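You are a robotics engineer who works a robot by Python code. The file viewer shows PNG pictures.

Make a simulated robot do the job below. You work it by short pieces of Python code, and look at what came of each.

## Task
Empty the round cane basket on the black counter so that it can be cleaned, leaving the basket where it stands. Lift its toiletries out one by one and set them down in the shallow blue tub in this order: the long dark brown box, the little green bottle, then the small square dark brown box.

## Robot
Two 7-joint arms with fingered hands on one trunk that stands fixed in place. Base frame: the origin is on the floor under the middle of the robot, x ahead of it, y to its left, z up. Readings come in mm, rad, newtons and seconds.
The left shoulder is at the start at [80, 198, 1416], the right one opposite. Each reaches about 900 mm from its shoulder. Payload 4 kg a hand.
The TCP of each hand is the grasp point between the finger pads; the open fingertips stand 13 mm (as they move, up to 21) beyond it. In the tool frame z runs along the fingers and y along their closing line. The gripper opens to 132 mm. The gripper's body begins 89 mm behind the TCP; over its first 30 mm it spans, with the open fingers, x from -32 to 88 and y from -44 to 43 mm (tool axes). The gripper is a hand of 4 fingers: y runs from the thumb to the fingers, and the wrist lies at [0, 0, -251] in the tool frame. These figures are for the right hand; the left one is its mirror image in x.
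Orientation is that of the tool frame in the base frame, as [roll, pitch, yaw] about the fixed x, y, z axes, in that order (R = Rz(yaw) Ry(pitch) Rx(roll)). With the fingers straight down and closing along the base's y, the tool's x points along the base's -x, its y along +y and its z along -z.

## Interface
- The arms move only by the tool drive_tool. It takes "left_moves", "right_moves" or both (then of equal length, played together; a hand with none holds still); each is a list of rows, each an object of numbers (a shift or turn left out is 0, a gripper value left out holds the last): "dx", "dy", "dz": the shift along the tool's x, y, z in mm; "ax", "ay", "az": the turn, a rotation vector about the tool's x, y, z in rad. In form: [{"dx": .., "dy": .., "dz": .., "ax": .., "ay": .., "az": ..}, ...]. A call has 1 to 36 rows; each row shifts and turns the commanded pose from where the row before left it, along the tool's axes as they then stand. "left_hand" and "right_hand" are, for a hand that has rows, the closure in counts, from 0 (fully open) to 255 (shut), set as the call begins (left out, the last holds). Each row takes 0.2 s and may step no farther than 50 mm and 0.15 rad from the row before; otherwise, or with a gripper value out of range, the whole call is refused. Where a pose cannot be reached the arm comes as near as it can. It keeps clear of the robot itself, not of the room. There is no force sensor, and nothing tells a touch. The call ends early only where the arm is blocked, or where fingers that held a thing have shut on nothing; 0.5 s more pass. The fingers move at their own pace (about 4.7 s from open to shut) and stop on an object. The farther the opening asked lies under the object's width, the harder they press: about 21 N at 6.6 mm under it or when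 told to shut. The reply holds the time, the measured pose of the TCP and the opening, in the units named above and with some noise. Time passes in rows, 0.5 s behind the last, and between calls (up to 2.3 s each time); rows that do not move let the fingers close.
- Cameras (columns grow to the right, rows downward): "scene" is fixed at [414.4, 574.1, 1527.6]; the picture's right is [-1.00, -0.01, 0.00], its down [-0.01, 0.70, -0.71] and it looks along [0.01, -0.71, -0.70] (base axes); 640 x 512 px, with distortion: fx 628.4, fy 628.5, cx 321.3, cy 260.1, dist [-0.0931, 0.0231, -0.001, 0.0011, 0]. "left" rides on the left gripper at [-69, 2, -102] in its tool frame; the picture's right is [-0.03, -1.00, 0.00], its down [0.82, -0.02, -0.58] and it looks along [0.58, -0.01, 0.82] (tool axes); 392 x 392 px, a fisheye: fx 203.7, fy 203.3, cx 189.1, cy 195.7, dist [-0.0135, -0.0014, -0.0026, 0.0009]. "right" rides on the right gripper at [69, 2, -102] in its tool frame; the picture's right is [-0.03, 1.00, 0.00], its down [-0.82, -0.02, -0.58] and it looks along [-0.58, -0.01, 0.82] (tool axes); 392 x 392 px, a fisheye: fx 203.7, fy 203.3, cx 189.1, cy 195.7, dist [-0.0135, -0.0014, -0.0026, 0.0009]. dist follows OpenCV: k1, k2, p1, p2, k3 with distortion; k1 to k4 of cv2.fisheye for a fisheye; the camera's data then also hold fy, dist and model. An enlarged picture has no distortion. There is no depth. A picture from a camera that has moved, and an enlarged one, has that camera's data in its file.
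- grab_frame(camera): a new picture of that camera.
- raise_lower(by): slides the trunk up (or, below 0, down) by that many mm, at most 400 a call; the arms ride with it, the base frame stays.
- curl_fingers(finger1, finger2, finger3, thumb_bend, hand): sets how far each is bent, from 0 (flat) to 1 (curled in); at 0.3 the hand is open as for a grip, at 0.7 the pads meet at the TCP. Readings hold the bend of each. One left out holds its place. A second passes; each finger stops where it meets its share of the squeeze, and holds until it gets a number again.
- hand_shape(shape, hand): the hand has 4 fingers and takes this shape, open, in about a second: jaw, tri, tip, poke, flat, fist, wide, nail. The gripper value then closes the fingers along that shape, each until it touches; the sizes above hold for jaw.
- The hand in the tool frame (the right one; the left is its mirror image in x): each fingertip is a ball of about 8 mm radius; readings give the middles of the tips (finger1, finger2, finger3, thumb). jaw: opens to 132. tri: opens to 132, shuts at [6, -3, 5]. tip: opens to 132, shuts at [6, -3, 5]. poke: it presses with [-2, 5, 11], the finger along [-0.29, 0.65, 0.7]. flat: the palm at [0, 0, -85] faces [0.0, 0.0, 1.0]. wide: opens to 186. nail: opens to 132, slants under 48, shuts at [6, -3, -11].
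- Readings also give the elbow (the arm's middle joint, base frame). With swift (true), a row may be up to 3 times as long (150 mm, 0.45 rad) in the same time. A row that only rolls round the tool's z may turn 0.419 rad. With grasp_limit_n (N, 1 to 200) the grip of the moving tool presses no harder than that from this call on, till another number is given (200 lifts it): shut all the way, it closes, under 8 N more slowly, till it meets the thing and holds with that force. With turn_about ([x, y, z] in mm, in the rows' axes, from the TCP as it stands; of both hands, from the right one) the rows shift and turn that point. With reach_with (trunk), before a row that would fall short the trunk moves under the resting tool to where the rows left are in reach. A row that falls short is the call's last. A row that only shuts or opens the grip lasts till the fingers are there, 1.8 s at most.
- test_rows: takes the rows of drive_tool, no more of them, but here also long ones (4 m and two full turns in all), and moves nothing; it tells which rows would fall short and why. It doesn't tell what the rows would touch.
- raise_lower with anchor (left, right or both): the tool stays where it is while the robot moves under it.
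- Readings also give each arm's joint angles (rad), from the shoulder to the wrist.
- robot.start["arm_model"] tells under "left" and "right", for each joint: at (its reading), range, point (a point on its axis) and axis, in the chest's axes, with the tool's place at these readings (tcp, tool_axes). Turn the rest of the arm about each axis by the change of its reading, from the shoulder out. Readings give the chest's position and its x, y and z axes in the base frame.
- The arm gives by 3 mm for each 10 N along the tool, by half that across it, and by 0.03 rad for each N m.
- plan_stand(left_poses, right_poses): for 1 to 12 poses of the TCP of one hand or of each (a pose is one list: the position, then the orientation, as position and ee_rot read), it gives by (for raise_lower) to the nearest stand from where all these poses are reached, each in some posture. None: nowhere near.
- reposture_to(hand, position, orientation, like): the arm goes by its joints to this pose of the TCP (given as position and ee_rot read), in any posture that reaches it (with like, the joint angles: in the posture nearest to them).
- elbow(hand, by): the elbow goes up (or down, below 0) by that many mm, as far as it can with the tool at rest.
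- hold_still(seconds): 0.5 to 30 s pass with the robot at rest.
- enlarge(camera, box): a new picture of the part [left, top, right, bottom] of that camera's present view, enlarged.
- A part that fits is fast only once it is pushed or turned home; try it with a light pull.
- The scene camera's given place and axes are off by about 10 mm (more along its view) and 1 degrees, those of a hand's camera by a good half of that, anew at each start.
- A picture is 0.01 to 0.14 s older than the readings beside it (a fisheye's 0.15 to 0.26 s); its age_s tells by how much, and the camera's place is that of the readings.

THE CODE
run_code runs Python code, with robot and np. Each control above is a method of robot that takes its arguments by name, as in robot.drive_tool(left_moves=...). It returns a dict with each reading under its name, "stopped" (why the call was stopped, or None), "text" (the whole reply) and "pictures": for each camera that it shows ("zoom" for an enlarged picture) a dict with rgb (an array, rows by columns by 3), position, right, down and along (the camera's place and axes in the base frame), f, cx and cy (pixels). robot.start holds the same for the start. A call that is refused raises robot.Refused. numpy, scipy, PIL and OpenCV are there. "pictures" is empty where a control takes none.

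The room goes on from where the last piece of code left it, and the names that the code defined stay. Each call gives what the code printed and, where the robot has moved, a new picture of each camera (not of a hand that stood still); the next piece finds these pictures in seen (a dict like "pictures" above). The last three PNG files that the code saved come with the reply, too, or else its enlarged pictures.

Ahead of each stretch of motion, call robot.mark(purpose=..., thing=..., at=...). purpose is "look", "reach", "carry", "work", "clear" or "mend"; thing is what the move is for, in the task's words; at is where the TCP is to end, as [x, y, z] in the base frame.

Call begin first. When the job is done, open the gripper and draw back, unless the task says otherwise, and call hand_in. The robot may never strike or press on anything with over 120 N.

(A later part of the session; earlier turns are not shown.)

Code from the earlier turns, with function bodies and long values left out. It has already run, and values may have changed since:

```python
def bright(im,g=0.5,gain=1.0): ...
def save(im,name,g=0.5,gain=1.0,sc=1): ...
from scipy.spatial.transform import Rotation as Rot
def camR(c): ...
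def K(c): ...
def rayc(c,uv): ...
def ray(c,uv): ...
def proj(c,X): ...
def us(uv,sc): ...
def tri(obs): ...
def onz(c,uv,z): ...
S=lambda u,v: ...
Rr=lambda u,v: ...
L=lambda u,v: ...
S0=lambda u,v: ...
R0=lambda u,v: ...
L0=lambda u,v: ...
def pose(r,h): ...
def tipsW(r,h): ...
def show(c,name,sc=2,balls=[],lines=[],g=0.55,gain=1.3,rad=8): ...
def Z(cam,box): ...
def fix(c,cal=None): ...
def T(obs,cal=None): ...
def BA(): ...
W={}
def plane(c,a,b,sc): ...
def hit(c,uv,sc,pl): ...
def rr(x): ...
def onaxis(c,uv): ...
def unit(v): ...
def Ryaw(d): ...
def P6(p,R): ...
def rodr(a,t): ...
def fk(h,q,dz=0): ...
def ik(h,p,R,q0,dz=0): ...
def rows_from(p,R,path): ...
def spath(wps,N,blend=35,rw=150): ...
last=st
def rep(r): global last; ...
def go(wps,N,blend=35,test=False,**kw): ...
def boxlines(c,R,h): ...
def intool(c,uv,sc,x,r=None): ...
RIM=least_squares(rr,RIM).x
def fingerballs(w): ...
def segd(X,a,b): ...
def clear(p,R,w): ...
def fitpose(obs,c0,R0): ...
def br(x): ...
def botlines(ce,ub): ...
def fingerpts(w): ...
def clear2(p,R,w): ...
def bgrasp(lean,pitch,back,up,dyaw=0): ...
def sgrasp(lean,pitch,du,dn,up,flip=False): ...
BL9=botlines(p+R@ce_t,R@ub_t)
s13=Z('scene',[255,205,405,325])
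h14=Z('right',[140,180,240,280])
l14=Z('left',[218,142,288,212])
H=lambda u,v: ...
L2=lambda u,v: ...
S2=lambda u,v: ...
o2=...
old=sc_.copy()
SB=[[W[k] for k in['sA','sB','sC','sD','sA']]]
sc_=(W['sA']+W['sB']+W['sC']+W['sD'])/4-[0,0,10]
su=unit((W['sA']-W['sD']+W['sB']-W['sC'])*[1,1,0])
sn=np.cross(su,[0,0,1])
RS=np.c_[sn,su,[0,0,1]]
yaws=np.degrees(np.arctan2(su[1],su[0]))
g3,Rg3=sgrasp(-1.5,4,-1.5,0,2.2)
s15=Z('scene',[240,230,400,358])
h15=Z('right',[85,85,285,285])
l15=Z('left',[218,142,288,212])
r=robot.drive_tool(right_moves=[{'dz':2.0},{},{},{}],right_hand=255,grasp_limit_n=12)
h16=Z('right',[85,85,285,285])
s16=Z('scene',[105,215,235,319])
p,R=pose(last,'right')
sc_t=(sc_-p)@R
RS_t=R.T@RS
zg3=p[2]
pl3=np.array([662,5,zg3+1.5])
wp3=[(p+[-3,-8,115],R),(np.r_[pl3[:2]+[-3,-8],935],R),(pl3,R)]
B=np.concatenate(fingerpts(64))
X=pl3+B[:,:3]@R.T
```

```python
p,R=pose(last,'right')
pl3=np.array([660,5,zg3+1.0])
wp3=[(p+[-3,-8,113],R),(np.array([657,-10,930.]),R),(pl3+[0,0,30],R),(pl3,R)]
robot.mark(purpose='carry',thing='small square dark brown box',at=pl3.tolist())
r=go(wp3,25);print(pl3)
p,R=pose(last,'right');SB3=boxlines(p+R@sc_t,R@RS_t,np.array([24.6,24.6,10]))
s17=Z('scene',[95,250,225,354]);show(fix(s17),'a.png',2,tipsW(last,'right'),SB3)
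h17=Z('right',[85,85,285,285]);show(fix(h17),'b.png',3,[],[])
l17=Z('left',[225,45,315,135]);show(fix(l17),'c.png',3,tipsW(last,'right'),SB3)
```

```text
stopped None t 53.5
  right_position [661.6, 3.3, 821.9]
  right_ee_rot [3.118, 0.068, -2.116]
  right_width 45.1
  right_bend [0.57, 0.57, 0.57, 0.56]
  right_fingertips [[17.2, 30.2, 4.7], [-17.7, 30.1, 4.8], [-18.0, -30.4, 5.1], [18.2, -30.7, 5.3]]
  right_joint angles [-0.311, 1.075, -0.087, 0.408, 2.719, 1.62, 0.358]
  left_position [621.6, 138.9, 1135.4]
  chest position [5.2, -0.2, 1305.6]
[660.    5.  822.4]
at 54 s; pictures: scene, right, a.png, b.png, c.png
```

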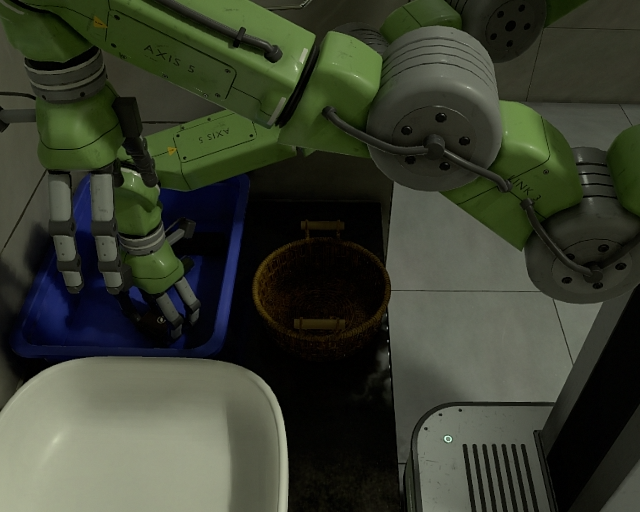

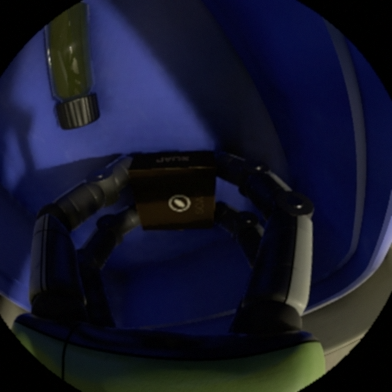

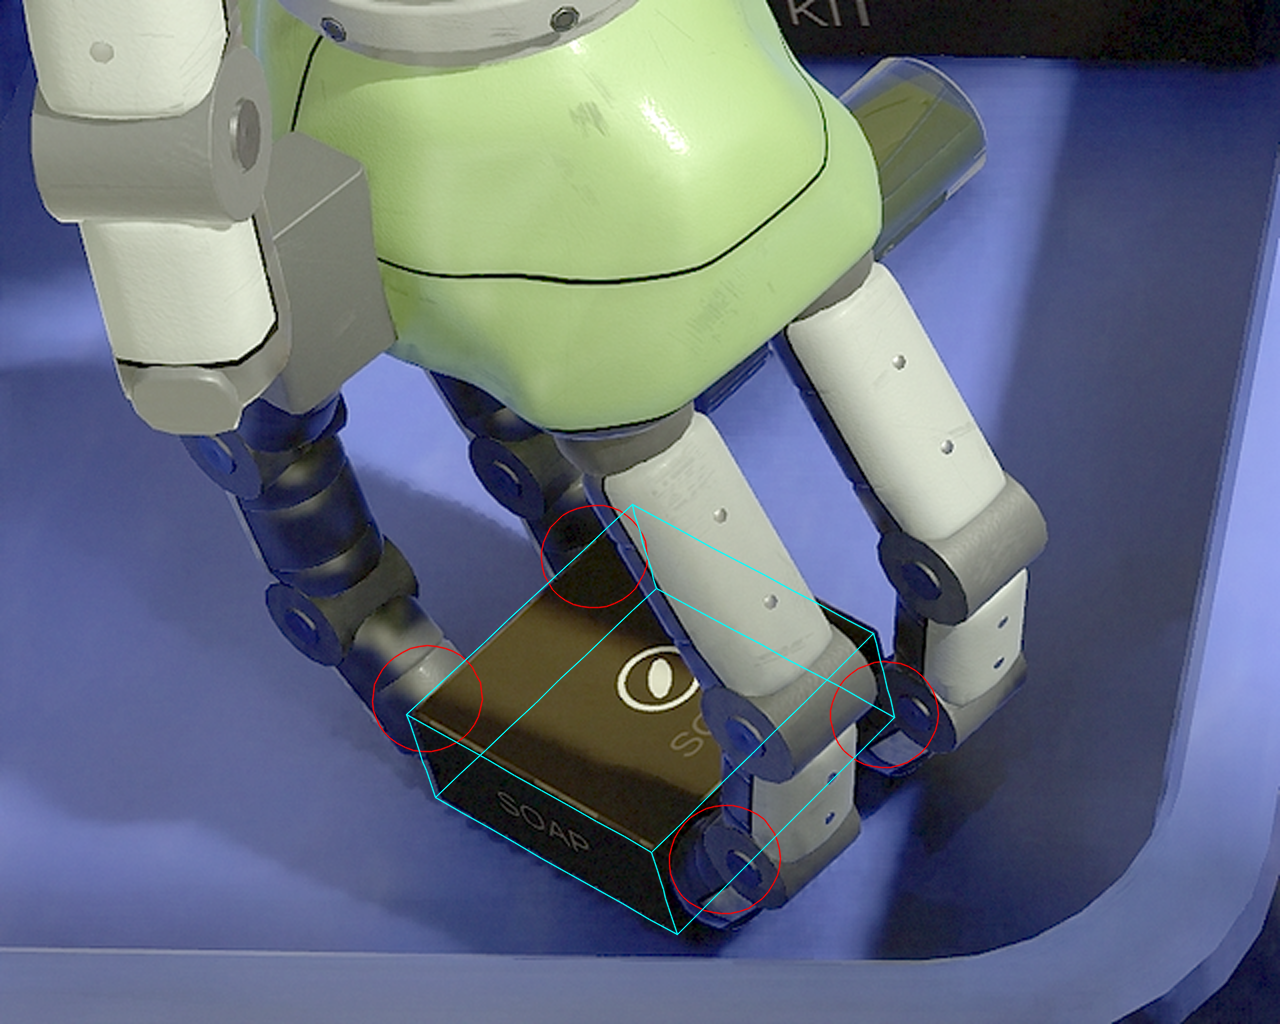

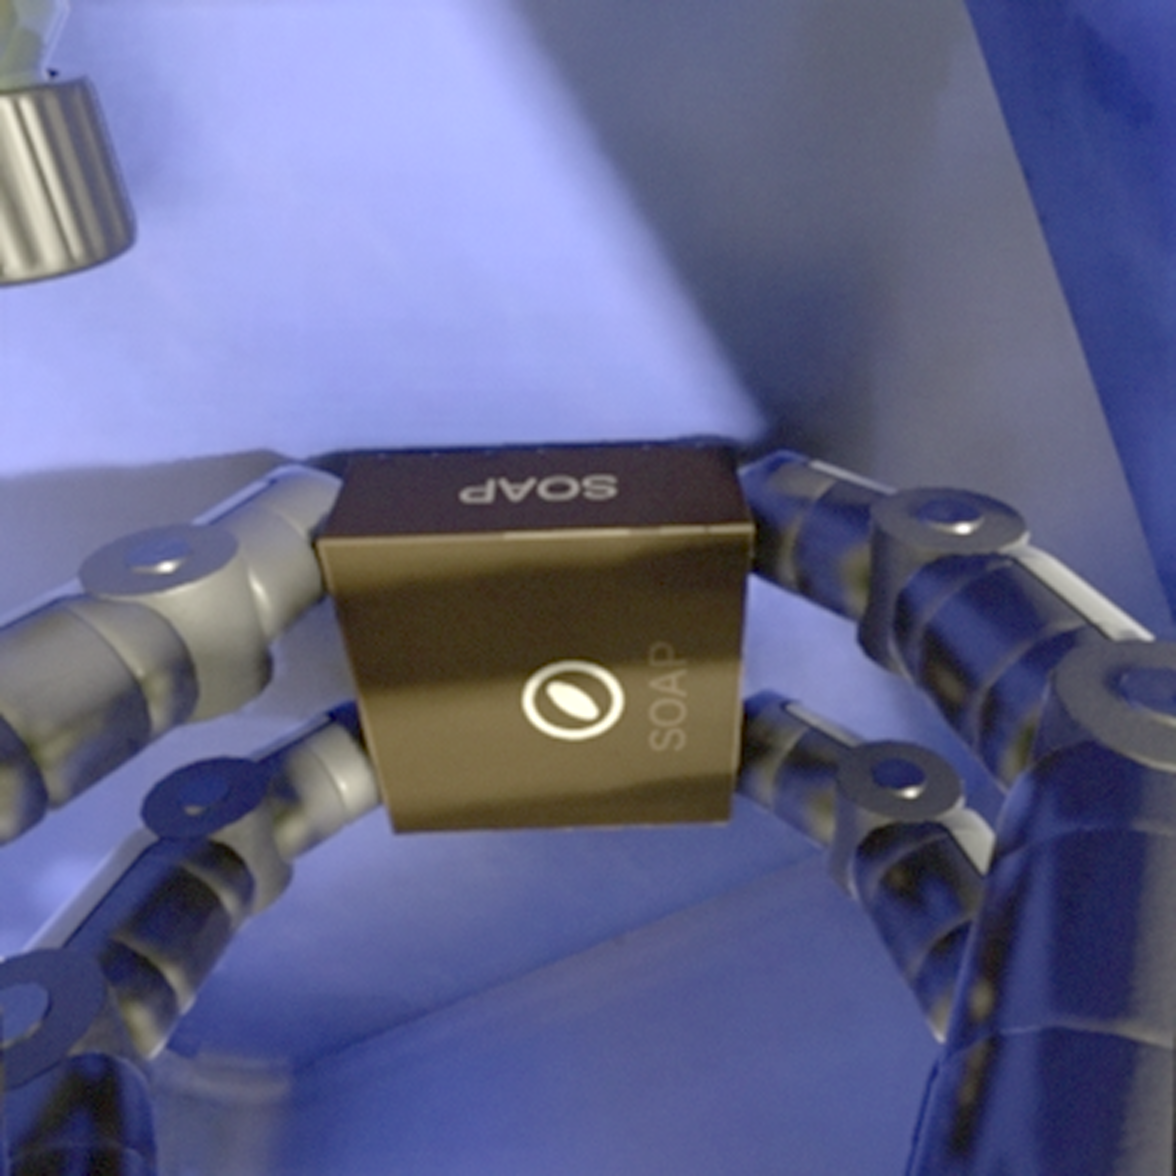

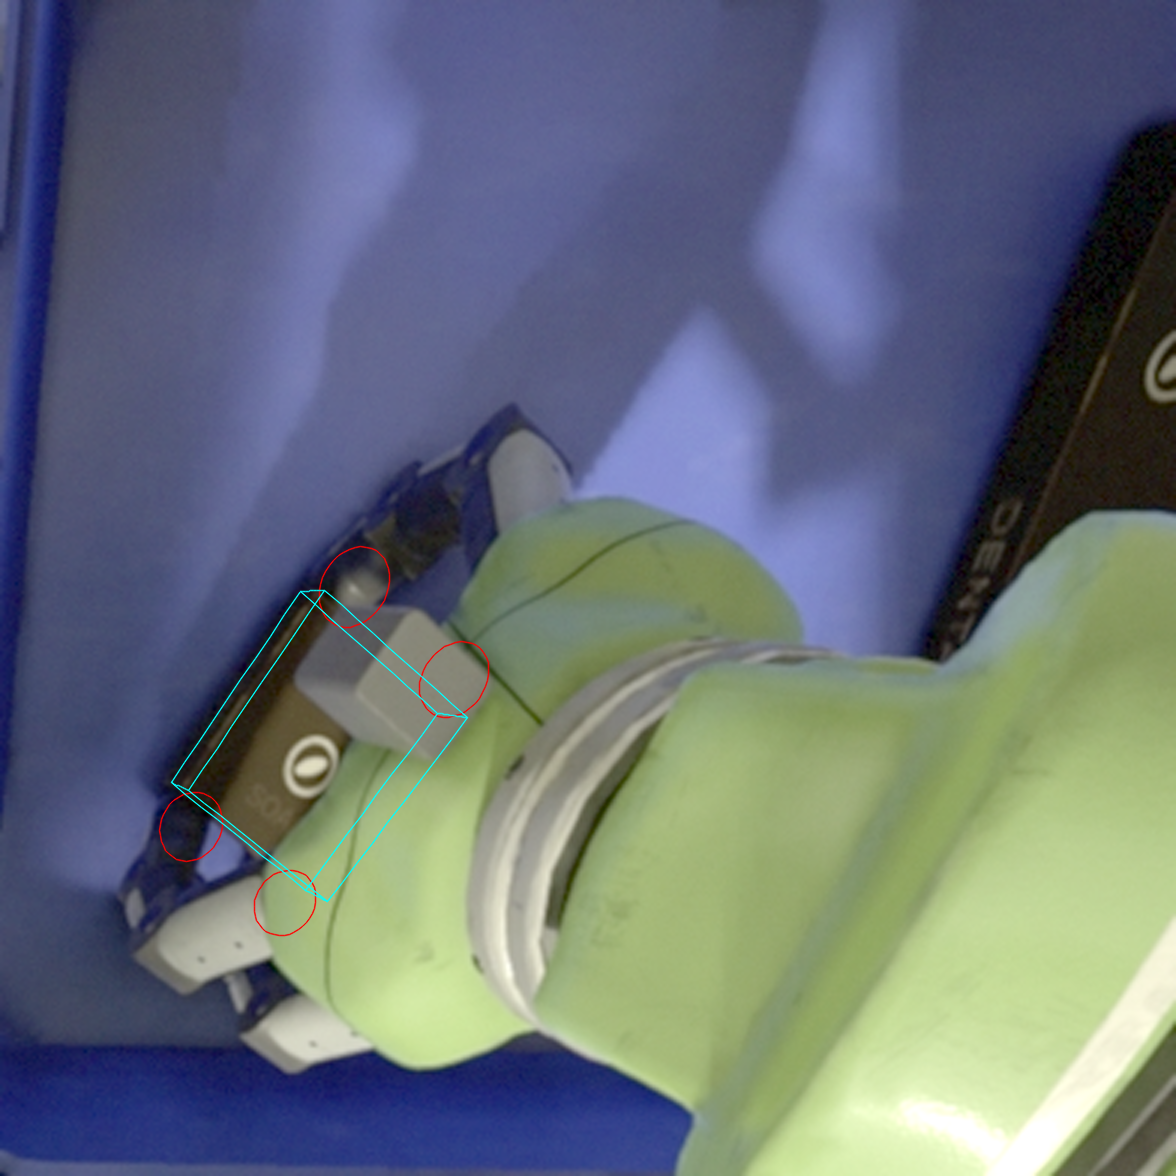

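```python
p,R=pose(last,'right')
end=np.array([590,-90,990.]);Re=Rot.from_euler('y',-12,degrees=True).as_matrix()@R
p1=p+[0,0,-1.5]
path=[(p1,R)]*4+spath([(p1,R),(p1+[0,-3,85],R),(end,Re)],13,35)
rows=rows_from(p,R,path);t=robot.test_rows(right_moves=rows)['text'];print(t)
if t.startswith('every row'):
    robot.mark(purpose='clear',thing='small square dark brown box',at=end.tolist())
    r=robot.drive_tool(right_moves=rows,right_hand=115);rep(r)
s18=Z('scene',[20,170,270,370]);show(fix(s18),'a.png',2)
t_=np.linspace(0,2*np.pi,40);ring=np.c_[RIM[0]+RIM[3]*np.cos(t_),RIM[1]+RIM[3]*np.sin(t_),np.full(40,RIM[2])]
s19=Z('scene',[240,210,400,370]);show(fix(s19),'b.png',2,[W['hL_near'],W['hL_far'],W['hR_near']],[ring],rad=2)
l19=Z('left',[180,40,370,230]);show(fix(l19),'c.png',3)
```

```text
every row is in reach
right fingertips at the last pose, as now bent (base frame): [[556.0, -89.0, 977.0], [573.0, -58.0, 983.0], [624.0, -89.0, 992.0], [607.0, -119.0, 986.0]]
stopped None t 57.9
  right_position [589.6, -88.6, 987.1]
  right_ee_rot [-2.99, 0.176, -2.089]
  right_width 72.1
  right_bend [0.48, 0.48, 0.48, 0.48]
  right_fingertips [[18.5, 43.8, 5.4], [-18.5, 44.2, 5.5], [-17.7, -43.2, 5.2], [17.8, -44.4, 4.9]]
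  right_joint angles [-0.197, 0.229, 0.733, 1.271, 2.059, 2.663, -0.37]
  left_position [621.5, 138.6, 1135.4]
  chest position [4.4, 0.2, 1305.3]
at 58 s; pictures: scene, right, a.png, b.png, c.png
```

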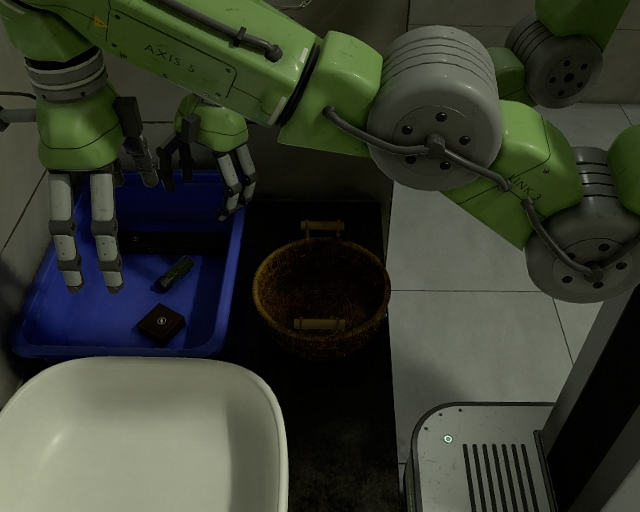

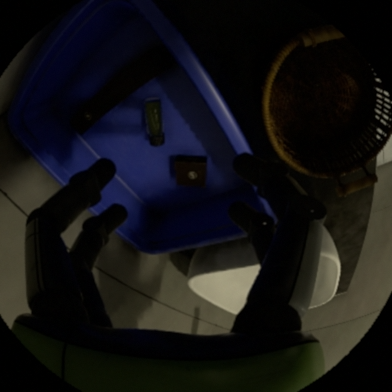

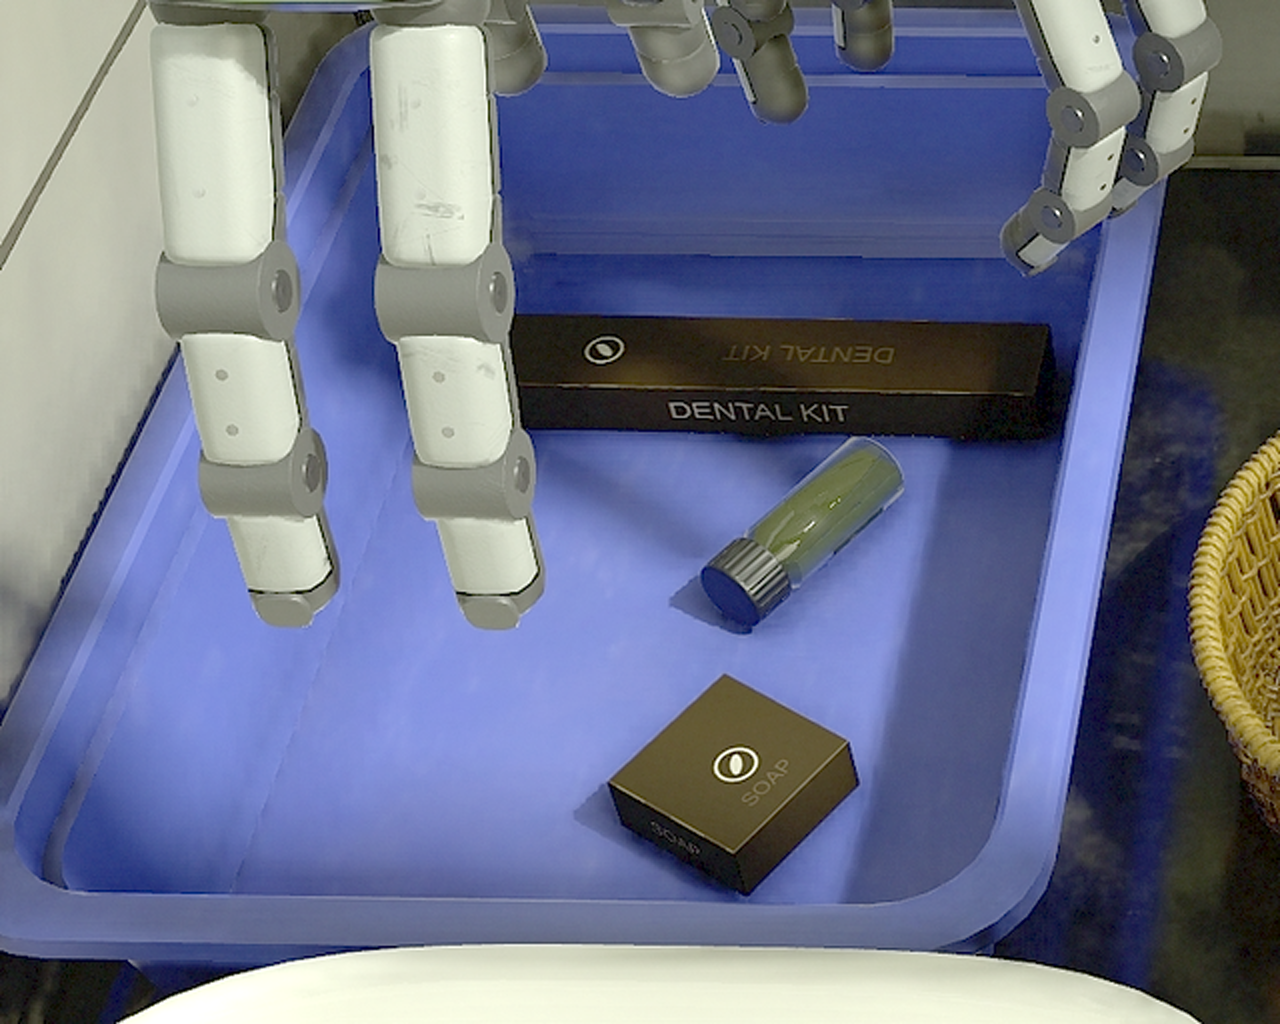

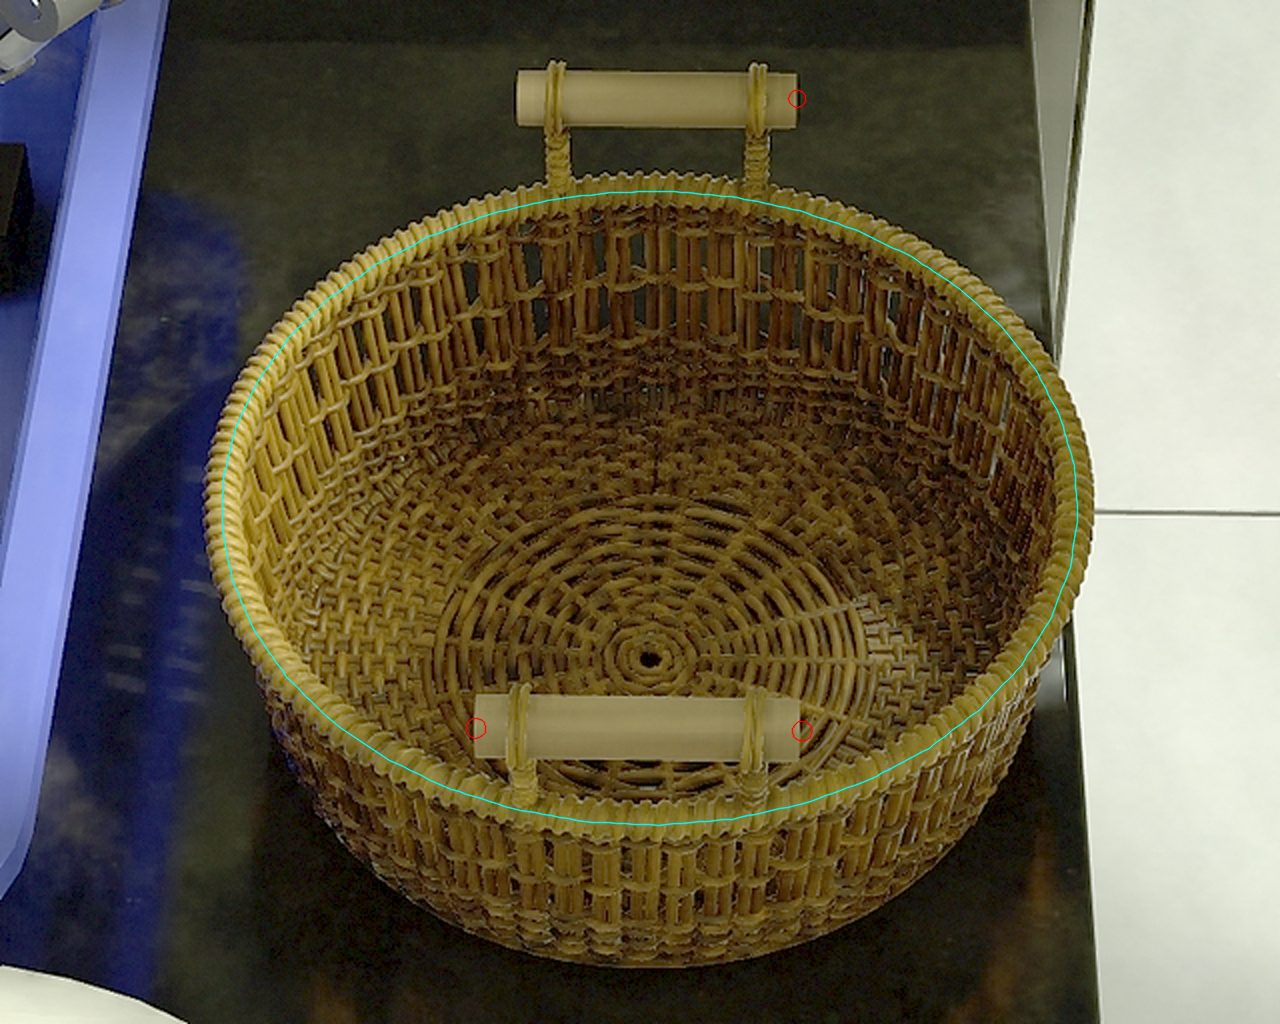

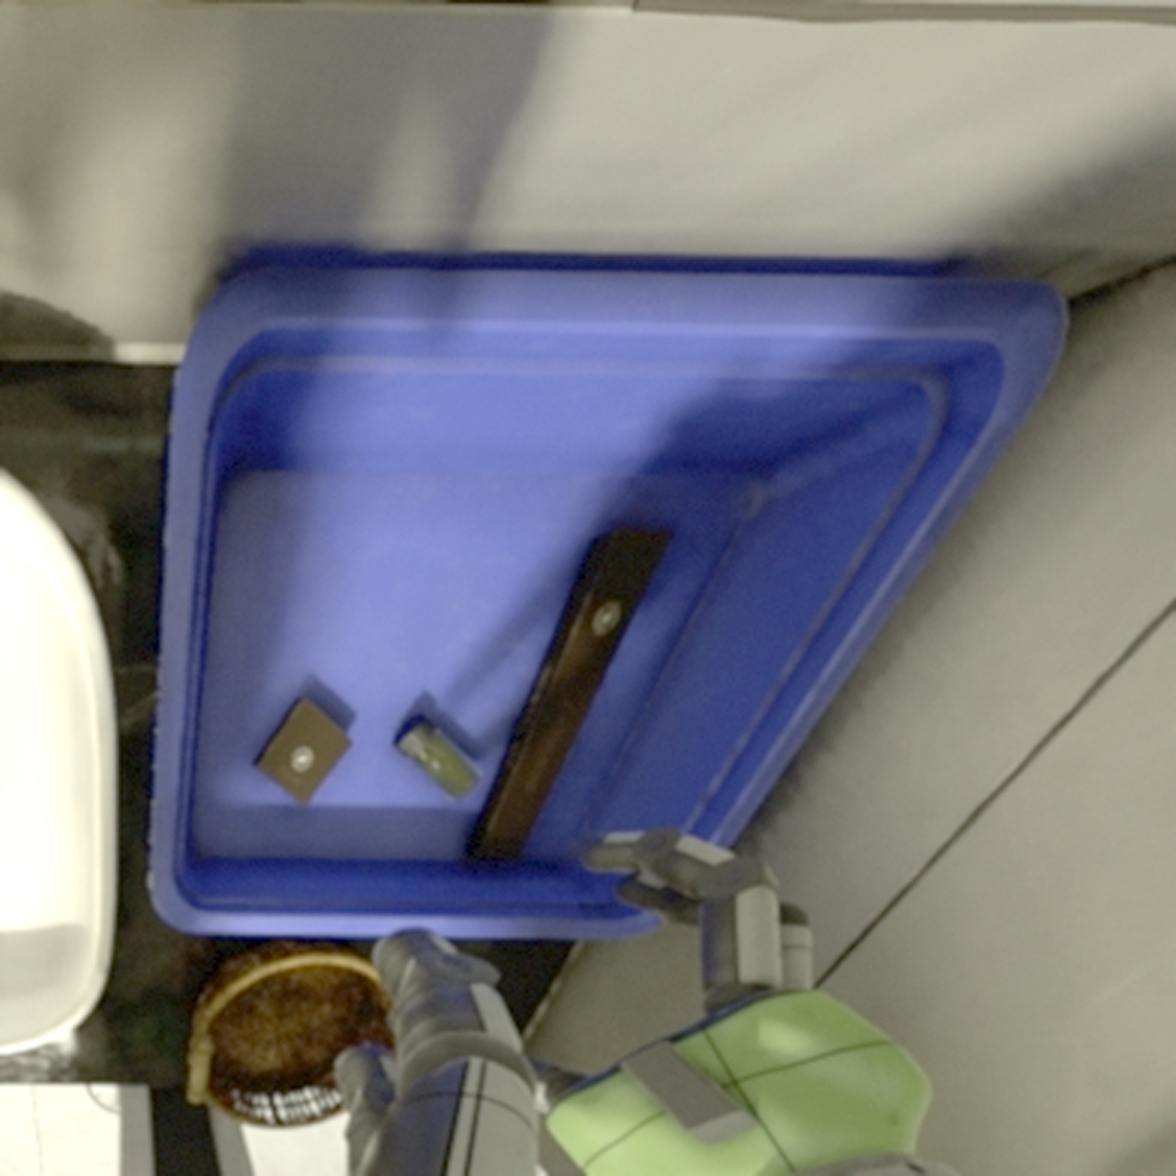

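Request:
hand_in()

```text
Handed in.
```

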